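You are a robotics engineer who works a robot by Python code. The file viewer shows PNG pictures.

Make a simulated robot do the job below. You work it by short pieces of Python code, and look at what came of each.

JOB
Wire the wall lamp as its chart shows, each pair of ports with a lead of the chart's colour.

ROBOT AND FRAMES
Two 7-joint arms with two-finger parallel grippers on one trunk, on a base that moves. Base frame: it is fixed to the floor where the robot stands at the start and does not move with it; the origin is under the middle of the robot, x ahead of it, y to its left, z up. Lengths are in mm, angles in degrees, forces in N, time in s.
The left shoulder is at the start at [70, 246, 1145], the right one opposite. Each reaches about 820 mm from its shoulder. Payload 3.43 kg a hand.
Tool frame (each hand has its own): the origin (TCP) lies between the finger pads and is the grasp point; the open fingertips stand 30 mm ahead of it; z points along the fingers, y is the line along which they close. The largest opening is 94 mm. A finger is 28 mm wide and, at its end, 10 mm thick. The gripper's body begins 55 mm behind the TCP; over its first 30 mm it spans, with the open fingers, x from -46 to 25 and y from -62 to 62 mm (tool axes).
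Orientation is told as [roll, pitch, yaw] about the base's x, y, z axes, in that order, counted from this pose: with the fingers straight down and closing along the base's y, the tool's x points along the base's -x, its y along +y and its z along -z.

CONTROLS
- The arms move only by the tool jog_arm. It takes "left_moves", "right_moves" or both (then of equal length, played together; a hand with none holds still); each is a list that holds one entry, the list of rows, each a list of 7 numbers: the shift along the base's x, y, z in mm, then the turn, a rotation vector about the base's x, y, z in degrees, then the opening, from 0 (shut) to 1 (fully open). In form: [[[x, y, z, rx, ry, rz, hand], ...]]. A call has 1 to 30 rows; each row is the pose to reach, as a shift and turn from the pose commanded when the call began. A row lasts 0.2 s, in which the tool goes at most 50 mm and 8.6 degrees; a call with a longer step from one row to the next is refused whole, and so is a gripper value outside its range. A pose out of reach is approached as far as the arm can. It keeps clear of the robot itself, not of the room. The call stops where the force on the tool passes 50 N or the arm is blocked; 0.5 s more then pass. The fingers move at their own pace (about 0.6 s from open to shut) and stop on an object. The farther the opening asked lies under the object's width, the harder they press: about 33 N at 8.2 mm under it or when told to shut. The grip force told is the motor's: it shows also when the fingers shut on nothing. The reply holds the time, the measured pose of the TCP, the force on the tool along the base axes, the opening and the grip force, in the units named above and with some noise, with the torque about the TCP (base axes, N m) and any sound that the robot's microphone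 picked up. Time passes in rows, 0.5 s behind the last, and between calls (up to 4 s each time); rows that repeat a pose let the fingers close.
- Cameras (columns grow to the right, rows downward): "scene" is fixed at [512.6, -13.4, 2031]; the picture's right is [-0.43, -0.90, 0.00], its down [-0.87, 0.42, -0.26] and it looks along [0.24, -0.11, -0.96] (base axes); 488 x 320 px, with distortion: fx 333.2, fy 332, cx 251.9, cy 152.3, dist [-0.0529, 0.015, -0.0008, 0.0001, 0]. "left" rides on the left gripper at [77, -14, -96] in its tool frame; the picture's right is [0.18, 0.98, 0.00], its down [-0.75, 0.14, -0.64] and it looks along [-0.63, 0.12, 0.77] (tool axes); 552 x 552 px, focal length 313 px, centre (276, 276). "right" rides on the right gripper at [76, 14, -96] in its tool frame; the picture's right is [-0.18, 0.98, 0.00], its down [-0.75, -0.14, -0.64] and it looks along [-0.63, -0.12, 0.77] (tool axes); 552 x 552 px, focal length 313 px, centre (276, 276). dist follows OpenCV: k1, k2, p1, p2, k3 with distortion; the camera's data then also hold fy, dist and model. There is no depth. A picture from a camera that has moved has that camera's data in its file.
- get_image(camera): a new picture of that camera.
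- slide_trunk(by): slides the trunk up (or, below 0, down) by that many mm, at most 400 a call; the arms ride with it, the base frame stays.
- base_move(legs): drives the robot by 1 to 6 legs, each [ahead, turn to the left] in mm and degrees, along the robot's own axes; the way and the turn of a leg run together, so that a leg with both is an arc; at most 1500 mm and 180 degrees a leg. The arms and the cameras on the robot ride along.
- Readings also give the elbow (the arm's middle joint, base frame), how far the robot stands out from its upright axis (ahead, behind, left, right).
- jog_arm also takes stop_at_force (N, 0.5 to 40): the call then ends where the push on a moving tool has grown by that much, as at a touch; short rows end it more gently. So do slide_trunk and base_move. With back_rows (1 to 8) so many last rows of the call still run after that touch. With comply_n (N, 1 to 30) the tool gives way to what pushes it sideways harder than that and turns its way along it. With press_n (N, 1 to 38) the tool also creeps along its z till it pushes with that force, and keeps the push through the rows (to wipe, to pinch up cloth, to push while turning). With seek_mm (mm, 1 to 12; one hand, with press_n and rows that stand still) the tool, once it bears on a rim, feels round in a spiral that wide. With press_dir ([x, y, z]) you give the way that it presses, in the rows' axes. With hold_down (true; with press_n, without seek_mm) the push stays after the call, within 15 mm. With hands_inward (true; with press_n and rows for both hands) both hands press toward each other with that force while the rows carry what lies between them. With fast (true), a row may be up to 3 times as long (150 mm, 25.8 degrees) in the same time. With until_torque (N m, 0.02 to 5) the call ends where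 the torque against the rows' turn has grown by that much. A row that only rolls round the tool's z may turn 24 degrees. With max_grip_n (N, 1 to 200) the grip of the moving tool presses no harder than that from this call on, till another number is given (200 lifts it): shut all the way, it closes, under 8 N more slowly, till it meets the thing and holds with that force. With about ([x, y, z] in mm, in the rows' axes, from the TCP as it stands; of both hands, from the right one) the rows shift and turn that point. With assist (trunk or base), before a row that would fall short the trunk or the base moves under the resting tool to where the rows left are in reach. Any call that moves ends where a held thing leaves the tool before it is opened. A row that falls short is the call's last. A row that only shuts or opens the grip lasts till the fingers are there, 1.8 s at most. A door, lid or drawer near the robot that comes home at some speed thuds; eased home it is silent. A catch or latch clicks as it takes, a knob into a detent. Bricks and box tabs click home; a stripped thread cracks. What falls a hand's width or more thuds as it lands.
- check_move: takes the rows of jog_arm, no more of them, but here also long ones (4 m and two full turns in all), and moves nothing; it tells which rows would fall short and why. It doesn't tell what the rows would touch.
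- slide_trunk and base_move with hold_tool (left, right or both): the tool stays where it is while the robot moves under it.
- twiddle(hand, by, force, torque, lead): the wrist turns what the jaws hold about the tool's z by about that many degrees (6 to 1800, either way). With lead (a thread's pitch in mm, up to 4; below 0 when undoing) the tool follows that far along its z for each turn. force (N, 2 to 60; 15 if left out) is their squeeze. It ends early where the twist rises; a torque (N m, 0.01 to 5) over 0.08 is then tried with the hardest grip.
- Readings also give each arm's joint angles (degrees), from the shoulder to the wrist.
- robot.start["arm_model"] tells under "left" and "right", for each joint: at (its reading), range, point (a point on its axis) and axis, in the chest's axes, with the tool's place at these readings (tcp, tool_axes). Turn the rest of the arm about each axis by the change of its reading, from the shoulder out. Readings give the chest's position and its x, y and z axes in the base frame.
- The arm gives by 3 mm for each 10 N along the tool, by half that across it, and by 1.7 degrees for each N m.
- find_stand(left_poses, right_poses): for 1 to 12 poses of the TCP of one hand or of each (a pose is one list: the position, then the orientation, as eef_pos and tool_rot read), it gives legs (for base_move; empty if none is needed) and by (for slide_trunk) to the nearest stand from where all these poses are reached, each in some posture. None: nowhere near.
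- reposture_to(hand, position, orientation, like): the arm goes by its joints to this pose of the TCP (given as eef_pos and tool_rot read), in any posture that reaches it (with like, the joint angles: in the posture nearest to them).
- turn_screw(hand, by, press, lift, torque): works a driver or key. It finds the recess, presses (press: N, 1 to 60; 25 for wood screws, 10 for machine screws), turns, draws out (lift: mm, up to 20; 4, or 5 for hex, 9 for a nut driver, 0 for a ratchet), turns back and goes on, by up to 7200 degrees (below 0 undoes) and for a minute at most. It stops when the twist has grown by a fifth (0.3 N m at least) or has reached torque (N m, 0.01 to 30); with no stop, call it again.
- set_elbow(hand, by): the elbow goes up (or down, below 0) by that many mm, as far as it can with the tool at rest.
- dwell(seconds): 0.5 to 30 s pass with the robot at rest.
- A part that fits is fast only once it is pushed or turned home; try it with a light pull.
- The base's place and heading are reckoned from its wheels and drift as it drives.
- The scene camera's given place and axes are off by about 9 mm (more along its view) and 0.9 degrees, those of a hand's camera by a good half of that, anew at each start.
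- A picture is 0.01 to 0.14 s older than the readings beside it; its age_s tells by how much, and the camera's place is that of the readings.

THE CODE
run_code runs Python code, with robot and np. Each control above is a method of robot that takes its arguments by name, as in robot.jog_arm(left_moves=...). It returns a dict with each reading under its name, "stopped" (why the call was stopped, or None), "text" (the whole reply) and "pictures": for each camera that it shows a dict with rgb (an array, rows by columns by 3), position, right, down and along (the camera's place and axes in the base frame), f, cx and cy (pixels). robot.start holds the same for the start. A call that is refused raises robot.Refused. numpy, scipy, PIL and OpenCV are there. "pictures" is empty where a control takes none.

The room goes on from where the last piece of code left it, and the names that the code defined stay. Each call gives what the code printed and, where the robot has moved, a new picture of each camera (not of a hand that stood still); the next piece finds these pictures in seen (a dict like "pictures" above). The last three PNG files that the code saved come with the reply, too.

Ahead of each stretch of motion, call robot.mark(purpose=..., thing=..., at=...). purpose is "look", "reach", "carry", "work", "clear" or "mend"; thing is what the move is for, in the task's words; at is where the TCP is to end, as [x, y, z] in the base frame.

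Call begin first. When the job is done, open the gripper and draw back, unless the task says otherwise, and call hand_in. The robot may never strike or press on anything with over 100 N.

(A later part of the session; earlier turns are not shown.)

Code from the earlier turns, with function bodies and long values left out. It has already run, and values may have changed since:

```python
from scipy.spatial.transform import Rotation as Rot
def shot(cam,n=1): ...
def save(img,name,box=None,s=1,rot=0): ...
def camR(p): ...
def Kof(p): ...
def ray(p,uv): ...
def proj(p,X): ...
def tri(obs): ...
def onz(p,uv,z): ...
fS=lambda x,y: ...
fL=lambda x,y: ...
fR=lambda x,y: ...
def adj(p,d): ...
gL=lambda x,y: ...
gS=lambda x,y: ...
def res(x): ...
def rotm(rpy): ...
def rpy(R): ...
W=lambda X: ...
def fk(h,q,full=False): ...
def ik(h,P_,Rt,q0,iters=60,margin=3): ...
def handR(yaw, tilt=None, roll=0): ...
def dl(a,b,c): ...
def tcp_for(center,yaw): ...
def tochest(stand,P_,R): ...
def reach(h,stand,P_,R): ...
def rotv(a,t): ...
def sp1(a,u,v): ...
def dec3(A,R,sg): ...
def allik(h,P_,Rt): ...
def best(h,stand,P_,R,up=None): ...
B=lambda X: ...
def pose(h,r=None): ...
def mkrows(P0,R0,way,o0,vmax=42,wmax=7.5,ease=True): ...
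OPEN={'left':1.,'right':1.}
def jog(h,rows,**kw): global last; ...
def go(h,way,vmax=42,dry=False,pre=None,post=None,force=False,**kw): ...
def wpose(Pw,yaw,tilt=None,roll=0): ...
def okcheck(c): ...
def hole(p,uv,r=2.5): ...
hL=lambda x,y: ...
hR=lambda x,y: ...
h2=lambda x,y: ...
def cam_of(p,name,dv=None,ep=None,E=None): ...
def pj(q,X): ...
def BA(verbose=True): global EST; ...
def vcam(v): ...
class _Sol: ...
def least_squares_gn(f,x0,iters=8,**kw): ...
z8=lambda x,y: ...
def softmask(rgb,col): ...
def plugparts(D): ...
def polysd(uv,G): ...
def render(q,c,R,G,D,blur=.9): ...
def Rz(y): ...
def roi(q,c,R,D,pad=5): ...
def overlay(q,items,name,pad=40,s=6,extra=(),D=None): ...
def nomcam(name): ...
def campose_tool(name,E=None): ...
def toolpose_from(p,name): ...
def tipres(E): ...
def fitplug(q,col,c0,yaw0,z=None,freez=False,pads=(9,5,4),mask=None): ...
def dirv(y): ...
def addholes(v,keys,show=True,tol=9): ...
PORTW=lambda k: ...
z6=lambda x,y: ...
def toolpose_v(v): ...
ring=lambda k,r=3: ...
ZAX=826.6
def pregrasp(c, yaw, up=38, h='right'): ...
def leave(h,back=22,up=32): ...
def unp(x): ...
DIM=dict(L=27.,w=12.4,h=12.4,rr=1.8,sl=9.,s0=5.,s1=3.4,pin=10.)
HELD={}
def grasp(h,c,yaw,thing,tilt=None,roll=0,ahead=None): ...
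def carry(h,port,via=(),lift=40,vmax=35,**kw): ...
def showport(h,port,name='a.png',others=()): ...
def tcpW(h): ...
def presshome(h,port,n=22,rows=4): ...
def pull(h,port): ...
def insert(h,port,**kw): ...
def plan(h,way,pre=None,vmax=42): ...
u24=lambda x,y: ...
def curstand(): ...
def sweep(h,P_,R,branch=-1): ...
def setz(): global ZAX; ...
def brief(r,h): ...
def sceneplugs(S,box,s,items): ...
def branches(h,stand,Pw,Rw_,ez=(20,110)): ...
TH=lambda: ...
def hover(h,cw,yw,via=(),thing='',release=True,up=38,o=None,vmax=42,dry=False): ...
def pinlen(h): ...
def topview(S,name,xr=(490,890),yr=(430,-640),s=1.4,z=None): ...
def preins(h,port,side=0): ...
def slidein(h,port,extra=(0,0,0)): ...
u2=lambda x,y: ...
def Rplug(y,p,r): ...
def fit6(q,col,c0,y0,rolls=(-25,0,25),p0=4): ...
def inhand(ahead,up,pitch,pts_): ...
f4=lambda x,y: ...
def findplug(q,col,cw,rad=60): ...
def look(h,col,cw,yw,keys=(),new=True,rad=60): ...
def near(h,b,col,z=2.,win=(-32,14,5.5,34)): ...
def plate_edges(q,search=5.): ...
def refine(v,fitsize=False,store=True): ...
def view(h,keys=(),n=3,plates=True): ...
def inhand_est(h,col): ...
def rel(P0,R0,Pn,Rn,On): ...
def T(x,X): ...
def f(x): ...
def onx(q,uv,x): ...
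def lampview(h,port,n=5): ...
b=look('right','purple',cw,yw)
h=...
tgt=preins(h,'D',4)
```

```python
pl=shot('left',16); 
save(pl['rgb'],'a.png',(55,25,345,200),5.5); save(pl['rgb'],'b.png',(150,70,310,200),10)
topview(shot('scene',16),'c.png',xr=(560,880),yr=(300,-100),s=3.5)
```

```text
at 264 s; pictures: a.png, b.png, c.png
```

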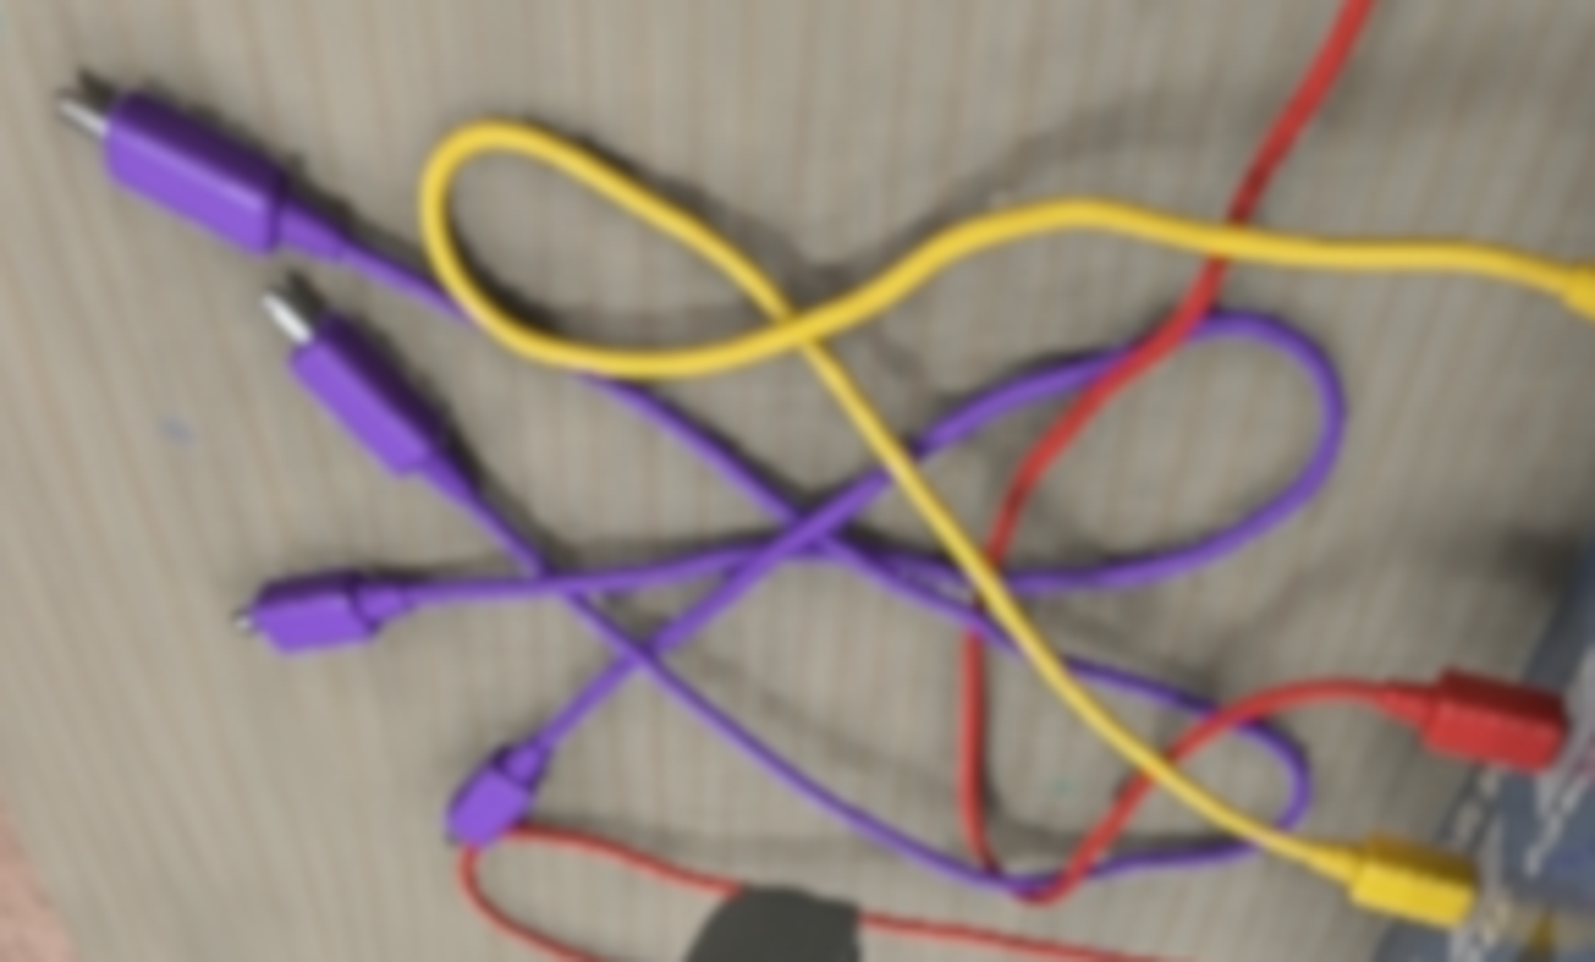

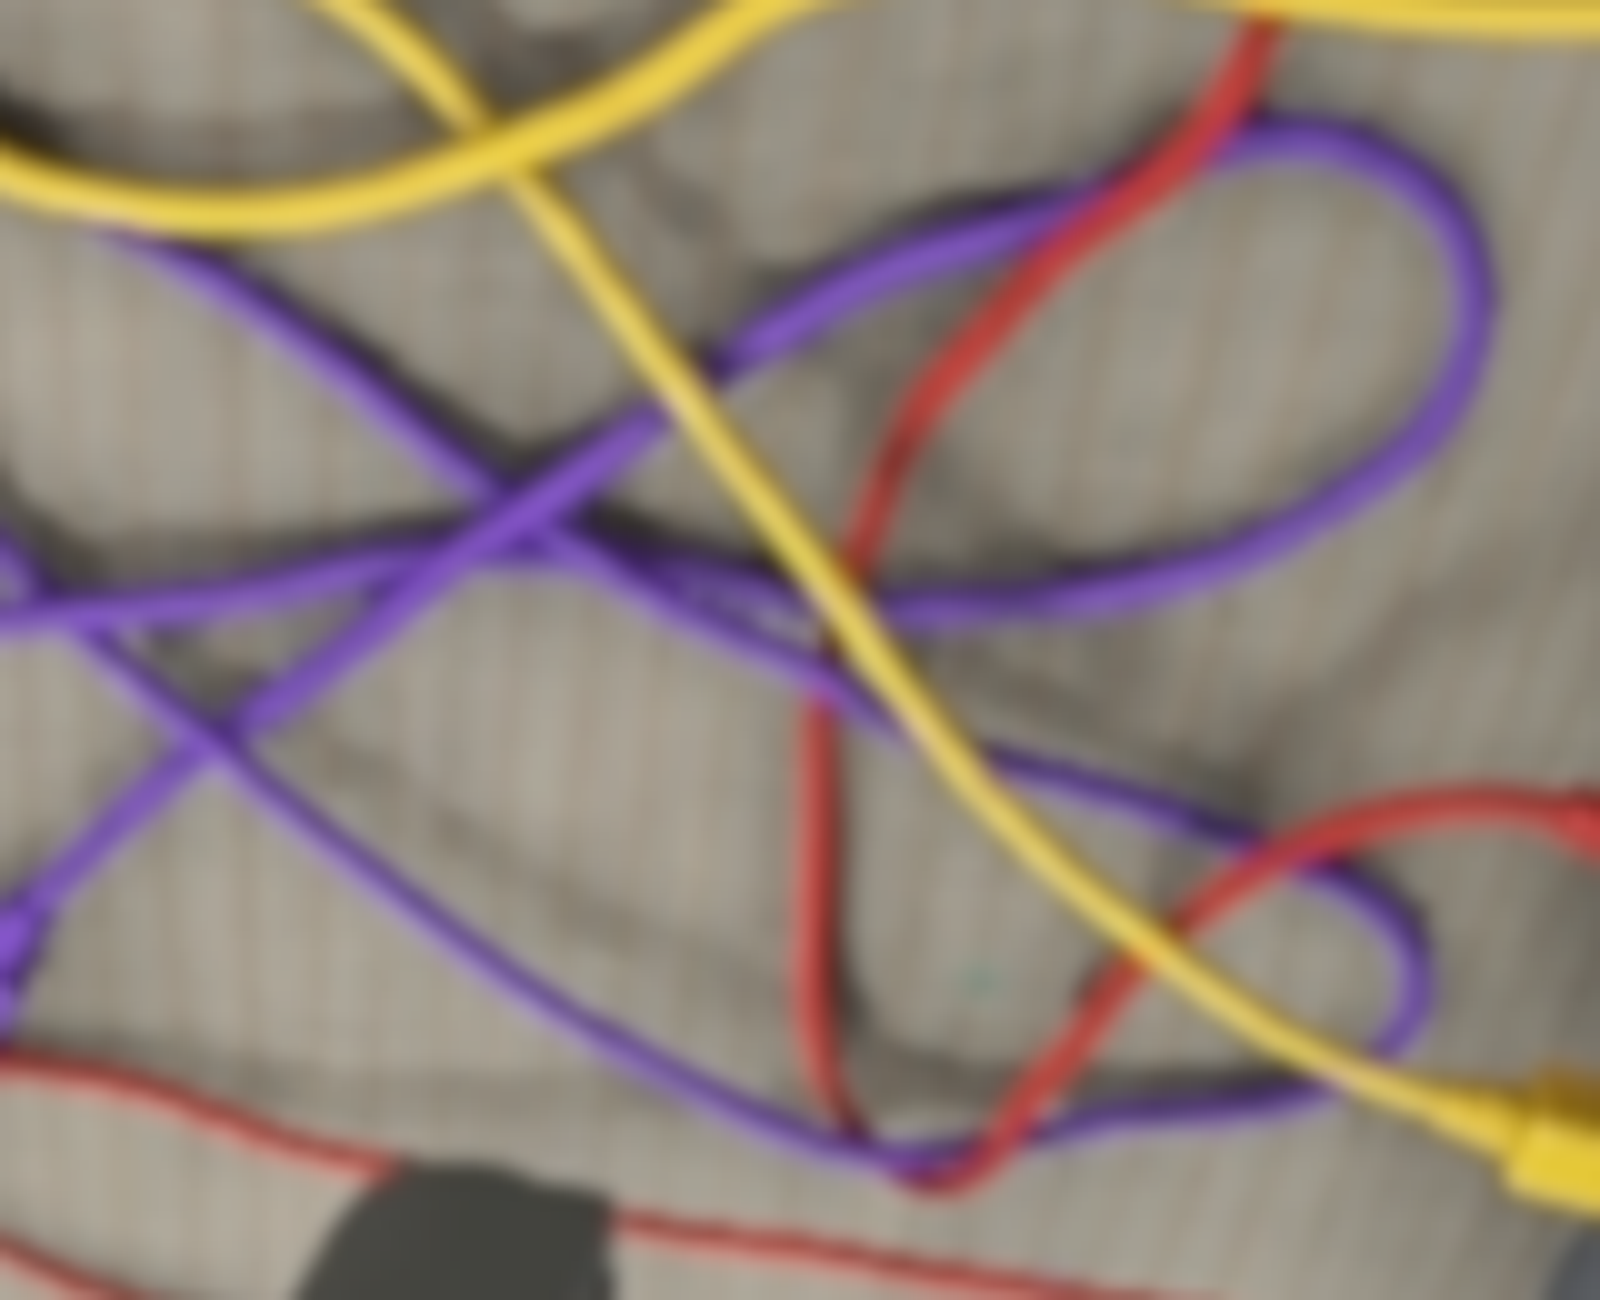

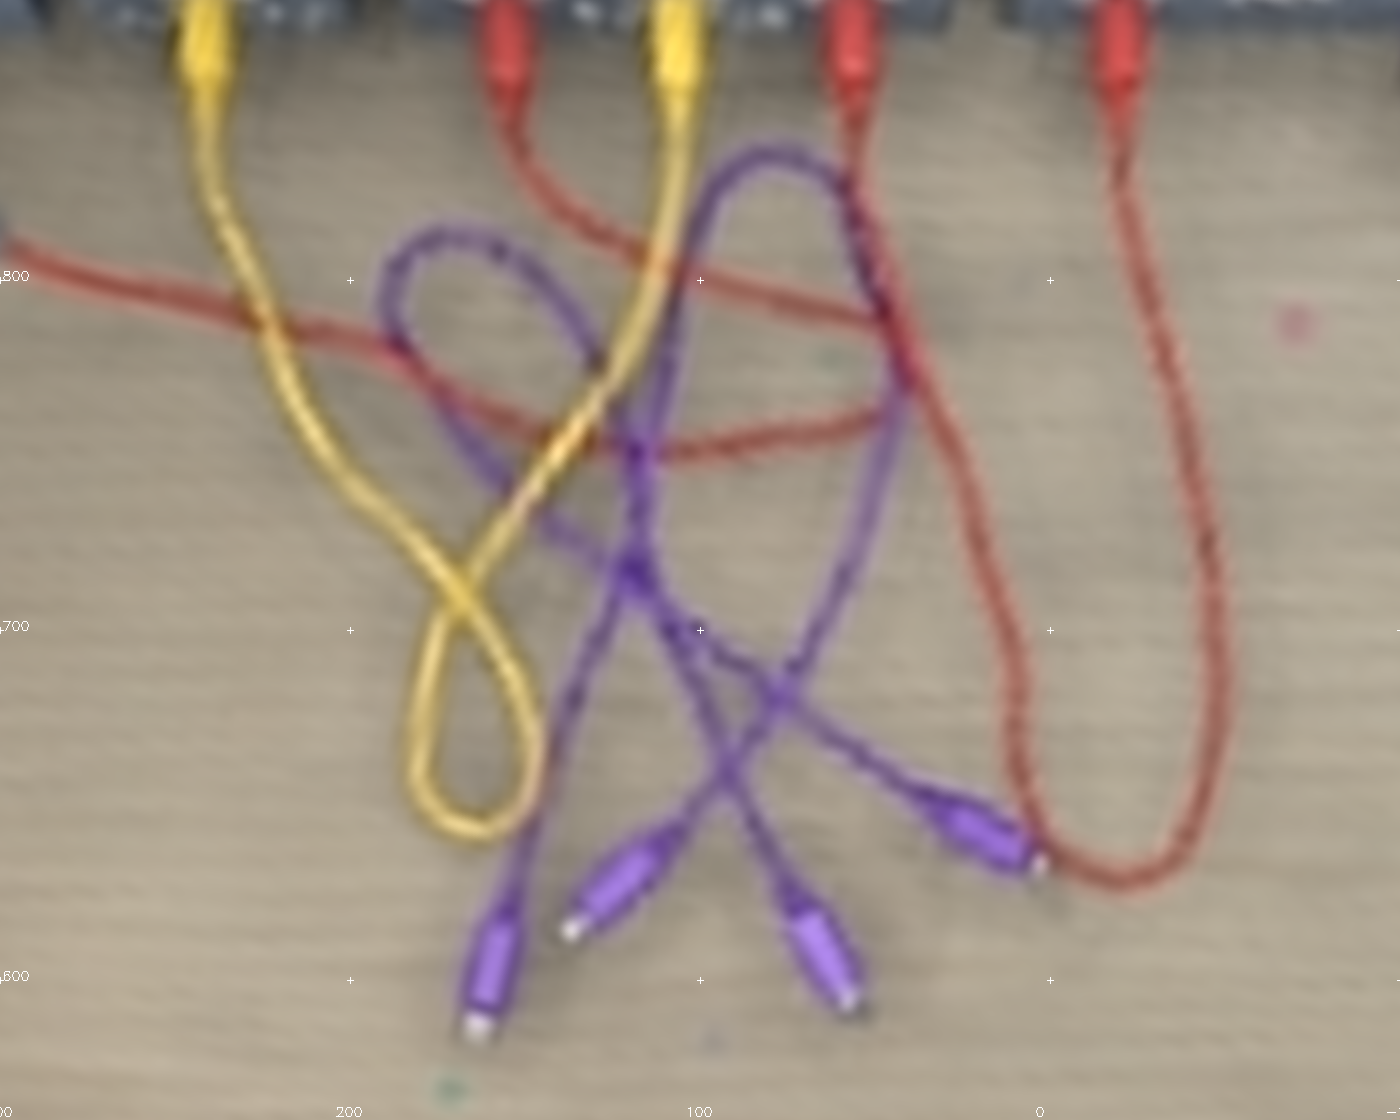

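```python
def rows_for(h,way,pre=None,vmax=42):
    P0,R0=pose(h); Pn,Rn,On=mkrows(P0,R0,way,OPEN[h] if pre is None else pre[-1],vmax)
    if pre: Pn=np.vstack([[P0]*len(pre),Pn]); Rn=Rot.concatenate([Rot.from_matrix(R0)]*len(pre)+[Rn]); On=np.r_[pre,On]
    return rel(P0,R0,Pn,Rn,On)
cw=np.array([641,19,ZAX]); yw=-120
Pp,Rp=pregrasp(B(cw),yw+TH(),38,'left')
rl=rows_for('left',[(*wpose((690,115,985),-110),0.3),(Pp,Rp,0.23)],vmax=36)
rr=rows_for('right',[leave('right',20,30),(*wpose((775,-335,1085),22),0.55),(*wpose((690,-400,1070),52),0.85)],pre=[0.23])
n=max(len(rl),len(rr)); print(len(rl),len(rr)); rl=[[0,0,0,0,0,0,OPEN['left']]]*0+rl+[rl[-1]]*(n-len(rl)); rr=rr+[rr[-1]]*(n-len(rr))
print(robot.check_move(left_moves=[rl],right_moves=[rr])['text'])
sweep('left',*pregrasp(B(cw),yw+TH(),0,'left'))
print('d1'); HELD['left']=dict(up=27,ahead=28.8,thing='purple lead'); sweep('left',*preins('left','d1'))
print('d3'); sweep('left',*preins('left','d3'))
```

```text
11 10
every row is in reach
    [ 138.   -1.    8.  123.   54.  -29. -131.] m 21 elbow [284. 238. 197.]
    [ 139.   -8.    5.  123.   68.  -35. -138.] m 15 elbow [279. 203. 198.]
    [ 140.  -15.    2.  123.   79.  -42. -141.] m 8 elbow [273. 168. 194.]
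    [ 140.  -23.   -1.  123.   88.  -49. -143.] m 0 elbow [265. 134. 185.]
    [  25.   46.  140.  123.  -75. -109.  -12.] m 7 elbow [ 181.  442. -185.]
    [  33.   51.  131.  123.  -75. -100.  -14.] m 16 elbow [ 193.  459. -156.]
    [ 43.  56. 120. 123. -74. -92. -16.] m 21 elbow [ 206.  472. -125.]
    [ 56.  59. 106. 123. -73. -83. -18.] m 21 elbow [219. 479. -92.]
    [ 70.  60.  91. 123. -71. -75. -20.] m 21 elbow [231. 482. -58.]
    [ 84.  59.  75. 123. -69. -67. -23.] m 21 elbow [242. 480. -24.]
    [ 97.  56.  61. 123. -67. -59. -26.] m 21 elbow [253. 473.   9.]
    [108.  52.  50. 123. -64. -51. -30.] m 21 elbow [262. 461.  41.]
    [116.  47.  41. 123. -59. -44. -35.] m 21 elbow [271. 444.  72.]
    [122.  41.  33. 123. -53. -37. -41.] m 21 elbow [278. 424. 101.]
    [127.  35.  27. 123. -43. -31. -50.] m 21 elbow [283. 399. 126.]
    [130.  28.  23. 123. -29. -25. -63.] m 21 elbow [287. 371. 149.]
    [133.  21.  18. 123. -10. -22. -81.] m 21 elbow [289. 341. 167.]
    [ 135.   14.   15.  123.   14.  -22. -102.] m 21 elbow [289. 308. 182.]
    [ 137.    7.   11.  123.   37.  -24. -119.] m 21 elbow [287. 274. 192.]
    [ -64.  133. -139.  123.  -59.  -44.  -35.] m 2 elbow [271. 444.  72.]
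    [ -58.  139. -147.  123.  -53.  -37.  -41.] m 0 elbow [278. 424. 101.]
d1
    [130.  -8.  22.  91. -45. -37.  93.] m 15 elbow [307. 193. 160.]
    [132. -14.  17.  91. -34. -32.  84.] m 9 elbow [297. 167. 164.]
    [133. -20.  12.  91. -20. -28.  74.] m 3 elbow [287. 141. 163.]
    [  38.    5.  145.   91. -123. -134.  101.] m 2 elbow [ 268.  256. -213.]
    [  42.   10.  140.   91. -117. -132.  105.] m 7 elbow [ 279.  277. -200.]
    [  46.   14.  133.   91. -112. -129.  109.] m 14 elbow [ 290.  297. -184.]
    [  51.   18.  127.   91. -107. -125.  111.] m 20 elbow [ 300.  315. -165.]
    [  56.   22.  120.   91. -103. -121.  113.] m 27 elbow [ 310.  329. -143.]
    [  62.   24.  112.   91.  -99. -116.  115.] m 35 elbow [ 319.  340. -119.]
    [  68.   26.  104.   91.  -96. -110.  116.] m 43 elbow [326. 348. -93.]
    [  75.   27.   96.   91.  -93. -105.  116.] m 50 elbow [333. 353. -66.]
    [ 82.  27.  88.  91. -90. -99. 116.] m 50 elbow [338. 354. -39.]
    [ 89.  27.  79.  91. -87. -92. 116.] m 50 elbow [341. 351. -11.]
    [ 95.  25.  71.  91. -84. -86. 116.] m 48 elbow [344. 344.  16.]
    [101.  23.  64.  91. -81. -80. 115.] m 46 elbow [344. 335.  42.]
    [107.  20.  56.  91. -78. -73. 114.] m 43 elbow [343. 322.  67.]
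    [112.  16.  50.  91. -75. -67. 112.] m 39 elbow [341. 306.  89.]
    [117.  12.  43.  91. -71. -60. 110.] m 35 elbow [336. 287. 110.]
    [121.   7.  37.  91. -66. -54. 107.] m 30 elbow [331. 266. 127.]
    [124.   2.  32.  91. -60. -48. 104.] m 25 elbow [324. 243. 142.]
    [127.  -3.  27.  91. -54. -42.  99.] m 20 elbow [316. 219. 153.]
d3
    [121. -18.  24.  70. -33. -48.  91.] m 5 elbow [317. 143. 115.]
    [122. -23.  18.  70. -23. -45.  85.] m 0 elbow [307. 125. 118.]
    [  46.   -9.  144.   70. -135. -124.   98.] m 3 elbow [ 291.  182. -178.]
    [  50.   -6.  138.   70. -128. -123.  102.] m 9 elbow [ 302.  199. -169.]
    [  53.   -2.  132.   70. -122. -122.  105.] m 15 elbow [ 312.  214. -158.]
    [  57.    1.  125.   70. -116. -120.  108.] m 22 elbow [ 322.  227. -144.]
    [  61.    4.  119.   70. -110. -117.  110.] m 27 elbow [ 331.  238. -128.]
    [  65.    6.  112.   70. -105. -113.  112.] m 29 elbow [ 339.  248. -111.]
    [  70.    7.  105.   70. -100. -109.  113.] m 30 elbow [346. 255. -92.]
    [  75.    8.   98.   70.  -96. -105.  114.] m 31 elbow [352. 259. -71.]
    [  80.    9.   91.   70.  -91. -100.  114.] m 32 elbow [356. 261. -50.]
    [ 85.   8.  84.  70. -87. -95. 114.] m 31 elbow [359. 260. -29.]
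    [ 90.   8.  77.  70. -83. -90. 113.] m 31 elbow [361. 256.  -8.]
    [ 94.   6.  70.  70. -78. -85. 113.] m 29 elbow [361. 250.  13.]
    [ 99.   4.  64.  70. -74. -79. 111.] m 27 elbow [359. 242.  32.]
    [103.   2.  57.  70. -69. -74. 110.] m 25 elbow [356. 231.  51.]
    [107.  -1.  51.  70. -64. -69. 108.] m 22 elbow [352. 219.  68.]
    [111.  -4.  44.  70. -58. -64. 105.] m 19 elbow [346. 204.  82.]
    [114.  -8.  38.  70. -52. -59. 102.] m 15 elbow [339. 188.  95.]
    [117. -12.  33.  70. -45. -54.  98.] m 11 elbow [331. 171. 105.]
    [119. -16.  27.  70. -37. -50.  93.] m 7 elbow [322. 153. 112.]
at 264 s; pictures: scene
```

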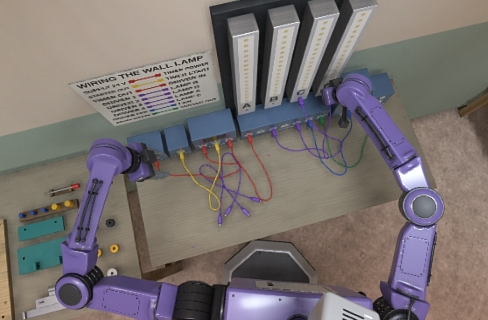

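```python
robot.mark(purpose='clear',thing='purple lead in LAMP D',at=B([690,-400,1070]).tolist())
r=go('right',[leave('right',20,30),(*wpose((775,-335,1085),22),0.55),(*wpose((690,-400,1070),52),0.85)],pre=[0.23])
if r and not r['stopped']:
    robot.mark(purpose='reach',thing='purple lead',at=Pp.tolist())
    r=go('left',[(*wpose((690,115,985),-110),0.3),(Pp,Rp,0.23)],vmax=38)
    b=look('left','purple',cw,yw,rad=40); near('left',b,'red')
```

```text
rows 10 check: every row is in reach
  t 267.2  | W [ 687.1 -402.1 1072. ] F [-0.3  0.7 -0.1] open 80.0 grip 0.1 q [107.  58.  83.  87. -36. -97. -14.]
  rows 11 check: every row is in reach
  t 269.9  | W [649.7  33.2 891.9] F [0.2 0.  0. ] open 21.5 grip 0.0 q [117.  52.  46. 125. -56. -53. -31.]
  few plate edges 0
  view v47 TCP W [649.2  33.  891.7] rpy [  -0.  -23. -130.]
  plug W [640.3  17.  826.1] yaw -121.5 rms 0.124
     red at left 26 along -4.0 .. 1.0
     red at left 22 along -1.0 .. 4.0
     red at left 18 along 1.0 .. 7.0
     red at left 14 along 4.0 .. 11.0
     red at left 10 along 7.0 .. 13.0
at 270 s; pictures: scene, right, left, a.png, b.png
```

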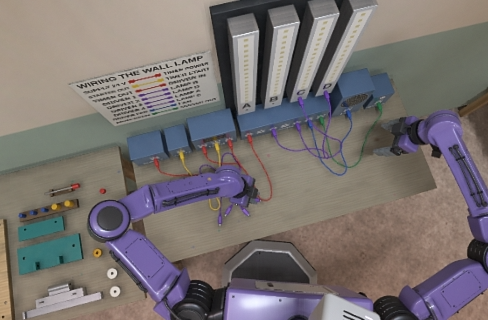

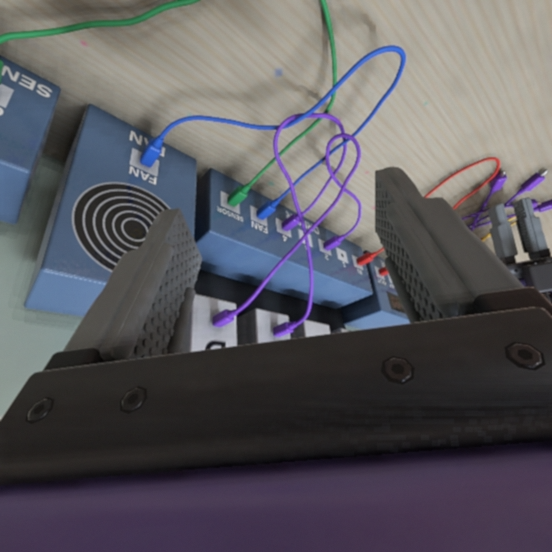

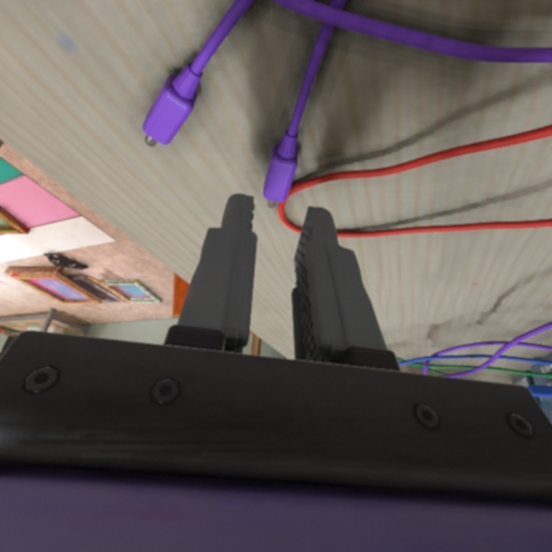

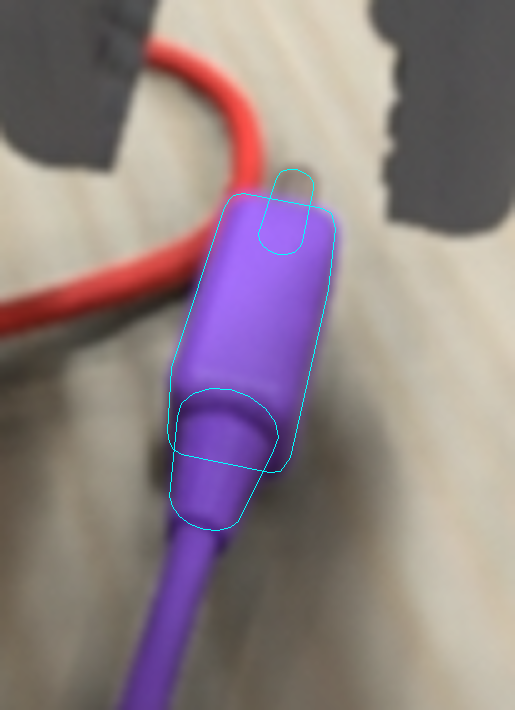

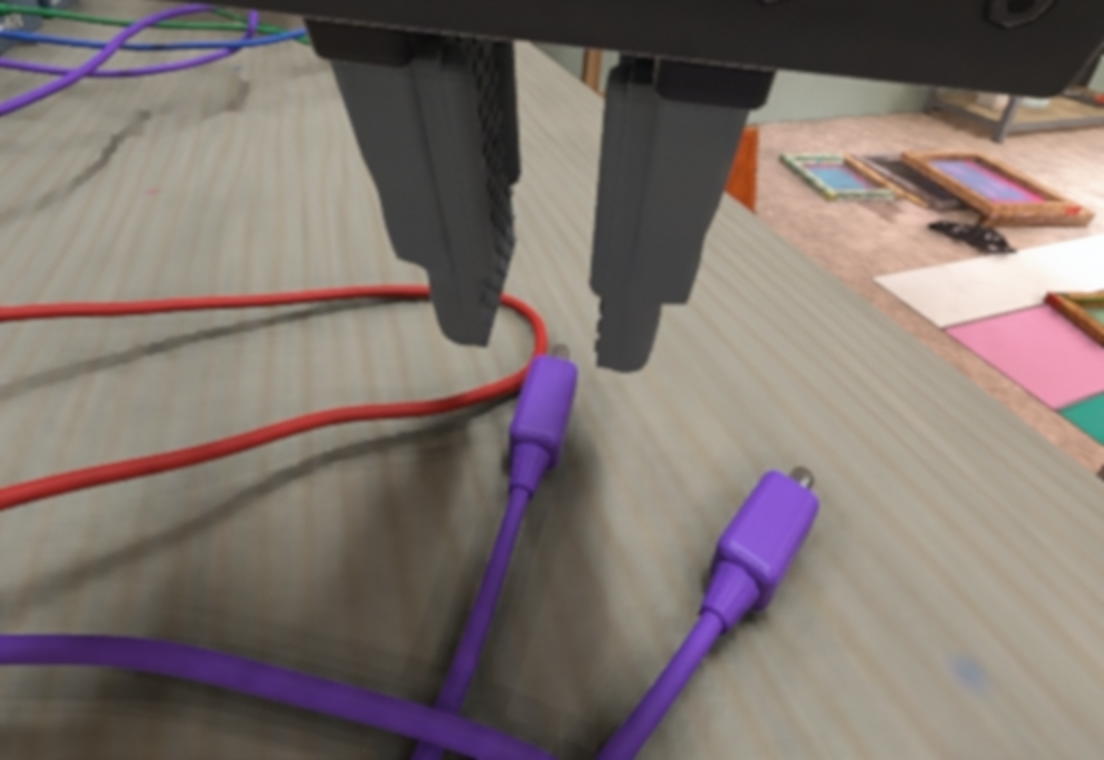

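```python
print(DIM)
pr=shot('right',16); save(pr['rgb'],'a.png',(462,150,552,230),14,180)
pl=shot('left',12); save(pl['rgb'],'b.png',(240,110,340,240),9,180)
```

```text
{'L': 27.0, 'w': 12.4, 'h': 12.4, 'rr': 1.8, 'sl': 9.0, 's0': 5.0, 's1': 3.4, 'pin': 10.0}
at 270 s; pictures: a.png, b.png
```

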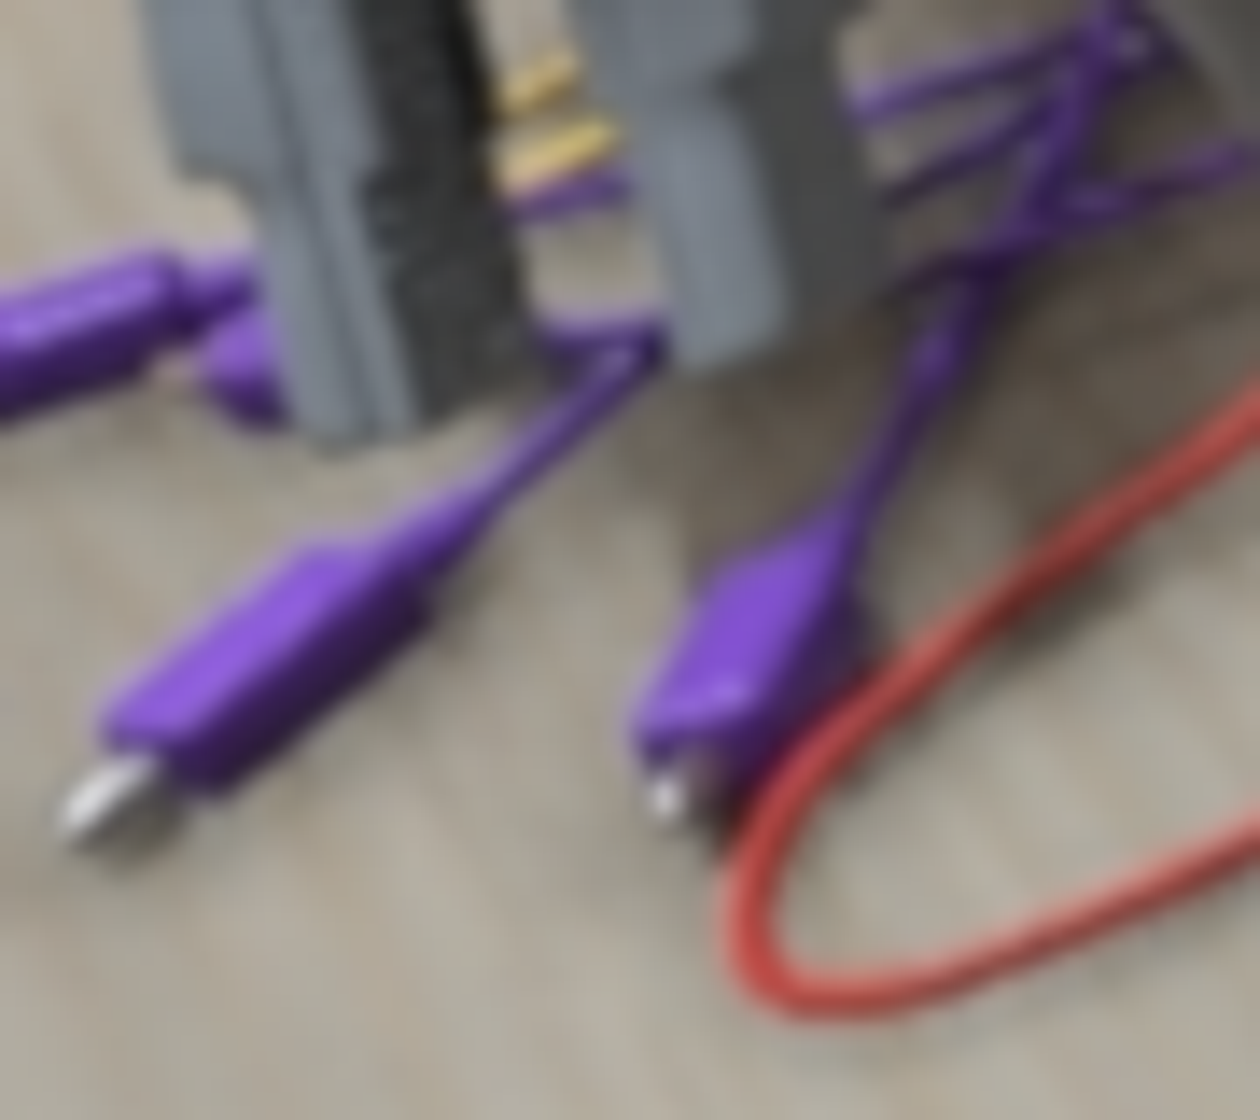

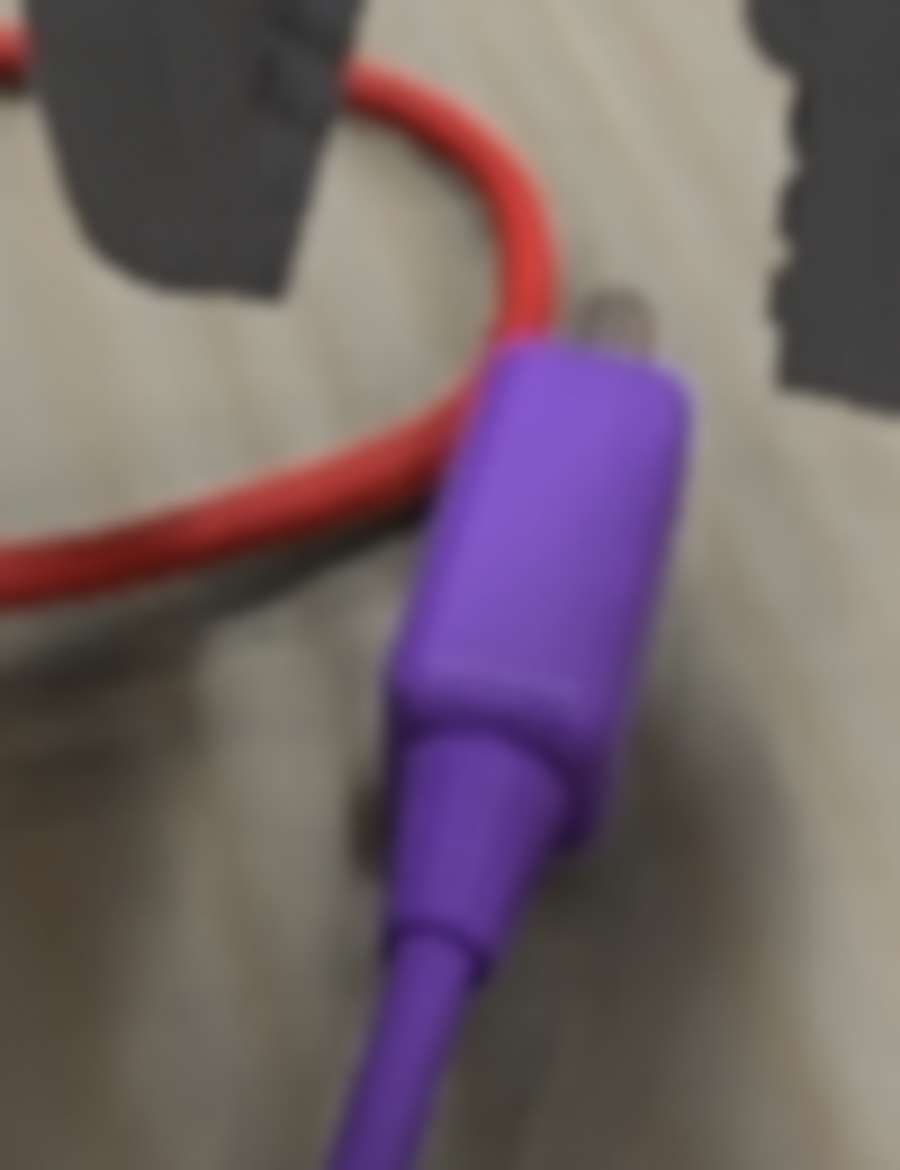

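```python
v=view('left',n=10); q=vcam(v)
e,x,(c,R)=fit6(q,'purple',b[0],b[1],rolls=(-15,0,15),p0=0); print(e,x,W(c),x[2]-TH())
overlay(q,[(c,R)],'a.png',25,8)
b2=fitplug(q,'purple',b[0],b[1],ZAX,freez=True); print(W(b2[0]),b2[1]-TH(),b2[2]); overlay(q,[(b2[0],Rz(b2[1]))],'b.png',25,8)
# the other plug as a check
c0=findplug(q,'purple',(606,64,ZAX),40); b3=fitplug(q,'purple',c0,205+TH(),ZAX); print('p2a',W(b3[0]),b3[1]-TH(),b3[2]); b4=fitplug(q,'purple',c0,205+TH(),ZAX,freez=True); print('p2a free z',W(b4[0]),b4[1]-TH(),b4[2])
overlay(q,[(b3[0],Rz(b3[1]))],'c.png',25,8)
```

```text
  few plate edges 0
  view v48 TCP W [649.2  33.  891.7] rpy [  -0.  -23. -130.]
    [ 634.4  -92.8 -131.8   -4.7   -2. ] 0.085
    [ 634.4  -92.8 -131.8   -4.7   -2. ] 0.085
    [ 635.3  -92.1 -130.3   -5.6   13.8] 0.124
0.08510180793955359 [ 634.4  -92.8 -131.8   -4.7   -2. ] [640.9  18.1 827.2] -121.84360691504082
[641.9  20.4 829.8] -121.19309802857245 0.08870991843480759
p2a [606.9  64.9 826.1] 208.69249584066887 0.07377136980972324
p2a free z [606.7  64.7 825.8] 208.67172954375755 0.07405153557443638
at 270 s; pictures: a.png, b.png, c.png
```

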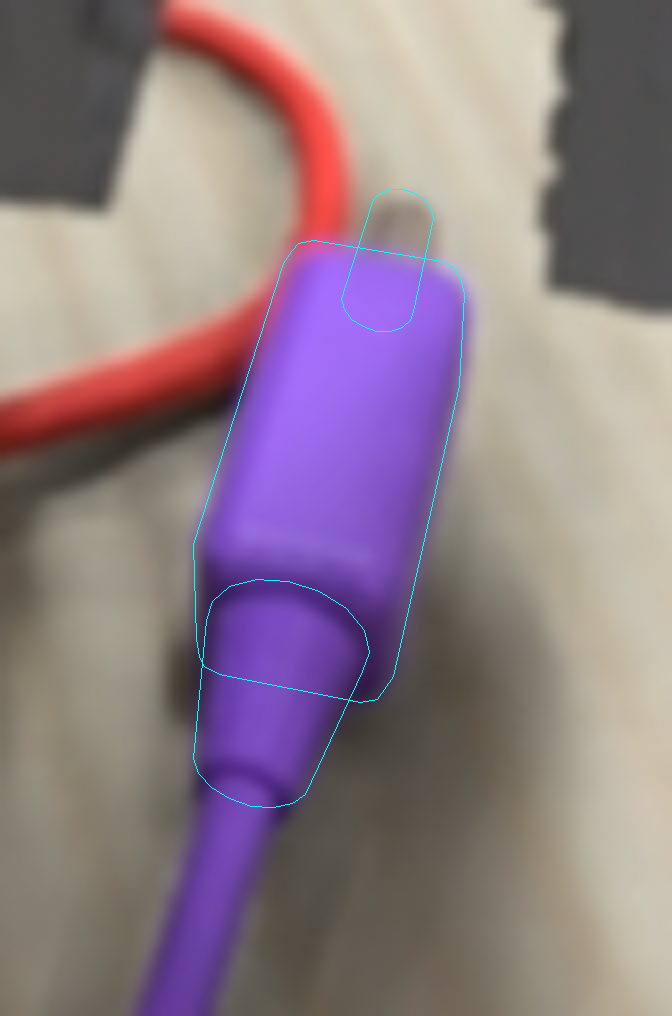

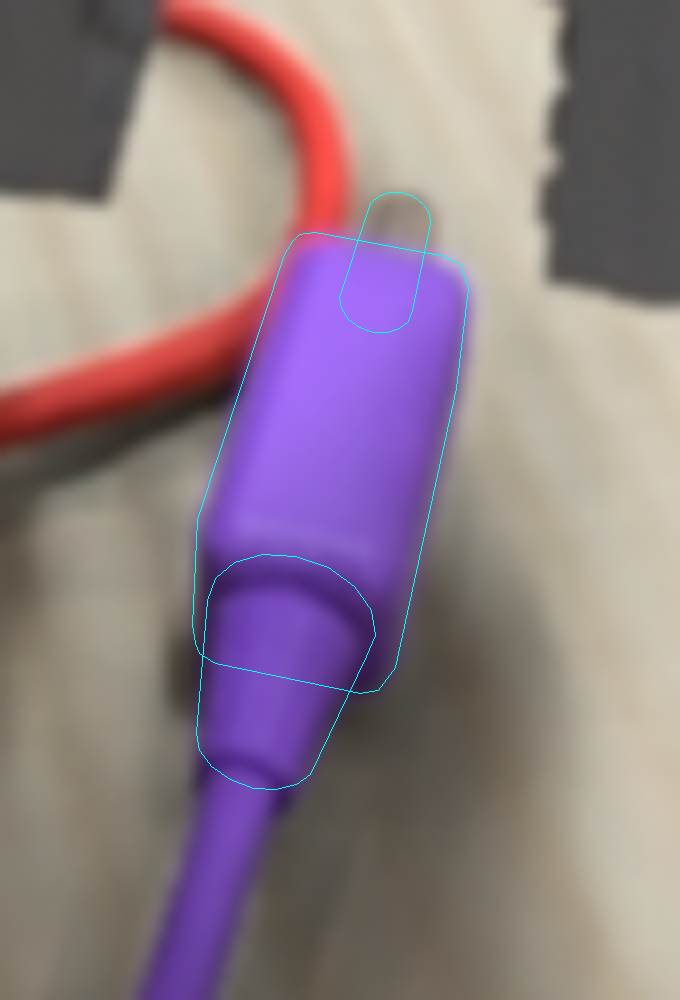

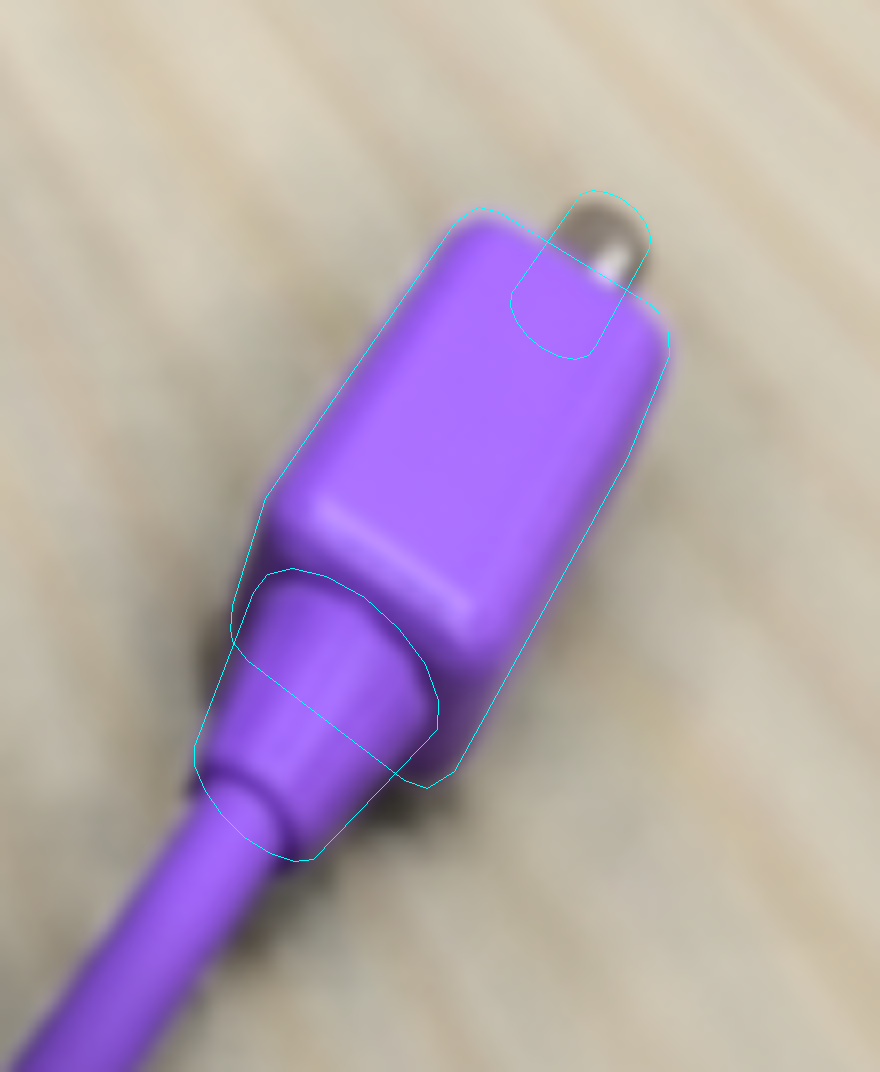

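```python
h='left'; OPEN[h]=0.23
ok=grasp(h,c,x[2],'purple lead',tilt=25.5,ahead=16.4)
HELD[h]['ahead']=28.8; HELD[h]['up']-=0.3
pl=shot('left',4); save(pl['rgb'],'a.png',(200,130,380,300),6,180); print(ok)
```

```text
descend [  0.2  -1.  -38.3] [-1.9  1.6 -1.7]
  t 271.5  | W [649.5  31.1 854.5] F [-0.8  1.   2.4] open 11.7 grip 32.7 q [110.  51.  47. 122. -59. -48. -37.]
  held {'up': np.float64(27.197453480234344), 'ahead': 29.9, 'thing': 'purple lead'} z read 853.1
True
at 272 s; pictures: scene, left, a.png
```

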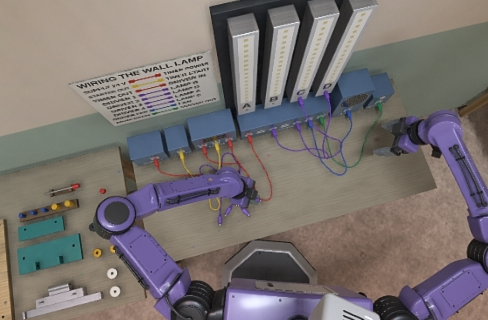

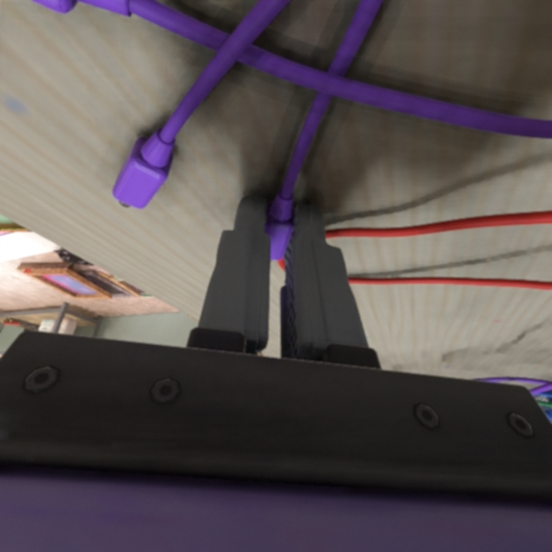

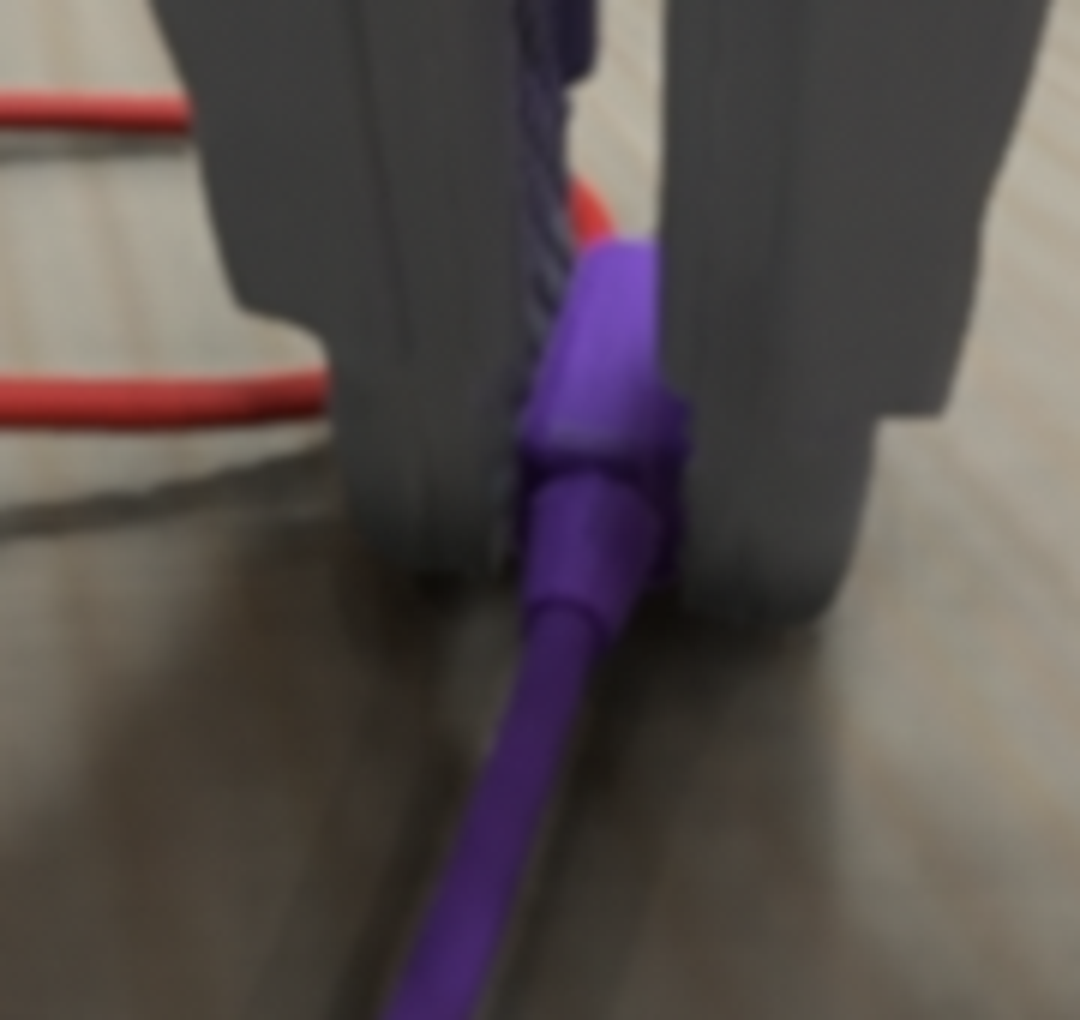

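```python
r=carry(h,'d1',via=[((700,-15,912),-80),((772,-55,914),-22)],lift=34,vmax=28)
v=view(h,keys=('d3',)); showport(h,'d1',others=('d2','din')); inhand_est(h,'purple')
topview(shot('scene',6),'b.png'); pr=shot('right',8); save(pr['rgb'],'c.png',(330,100,552,320),5,180)
```

```text
rows 19 check: every row is in reach
  t 275.8  | W [818.8 -62.5 887.7] F [ 0.   0.9 -0.3] open 11.6 grip 32.1 q [124.   3.  32.  92. -62. -47. 105.]
   v49 d3 pred [ 87.3 253.2] seen [ 87.8 253.8] diff [0.4 0.6]
  plates: 113 edges, rms px 0.15 TCP W [817.7 -62.4 887.8] change [-0.4 -0.1 -0.2] 
  view v49 TCP W [817.7 -62.4 887.8] rpy [ -0.2 -23.2 -10. ]
  port - plug shoulder (W): [24.5  0.1  4.4]
  front edge row 258.6 model 259.5
at 276 s; pictures: scene, left, a.png, b.png, c.png
```

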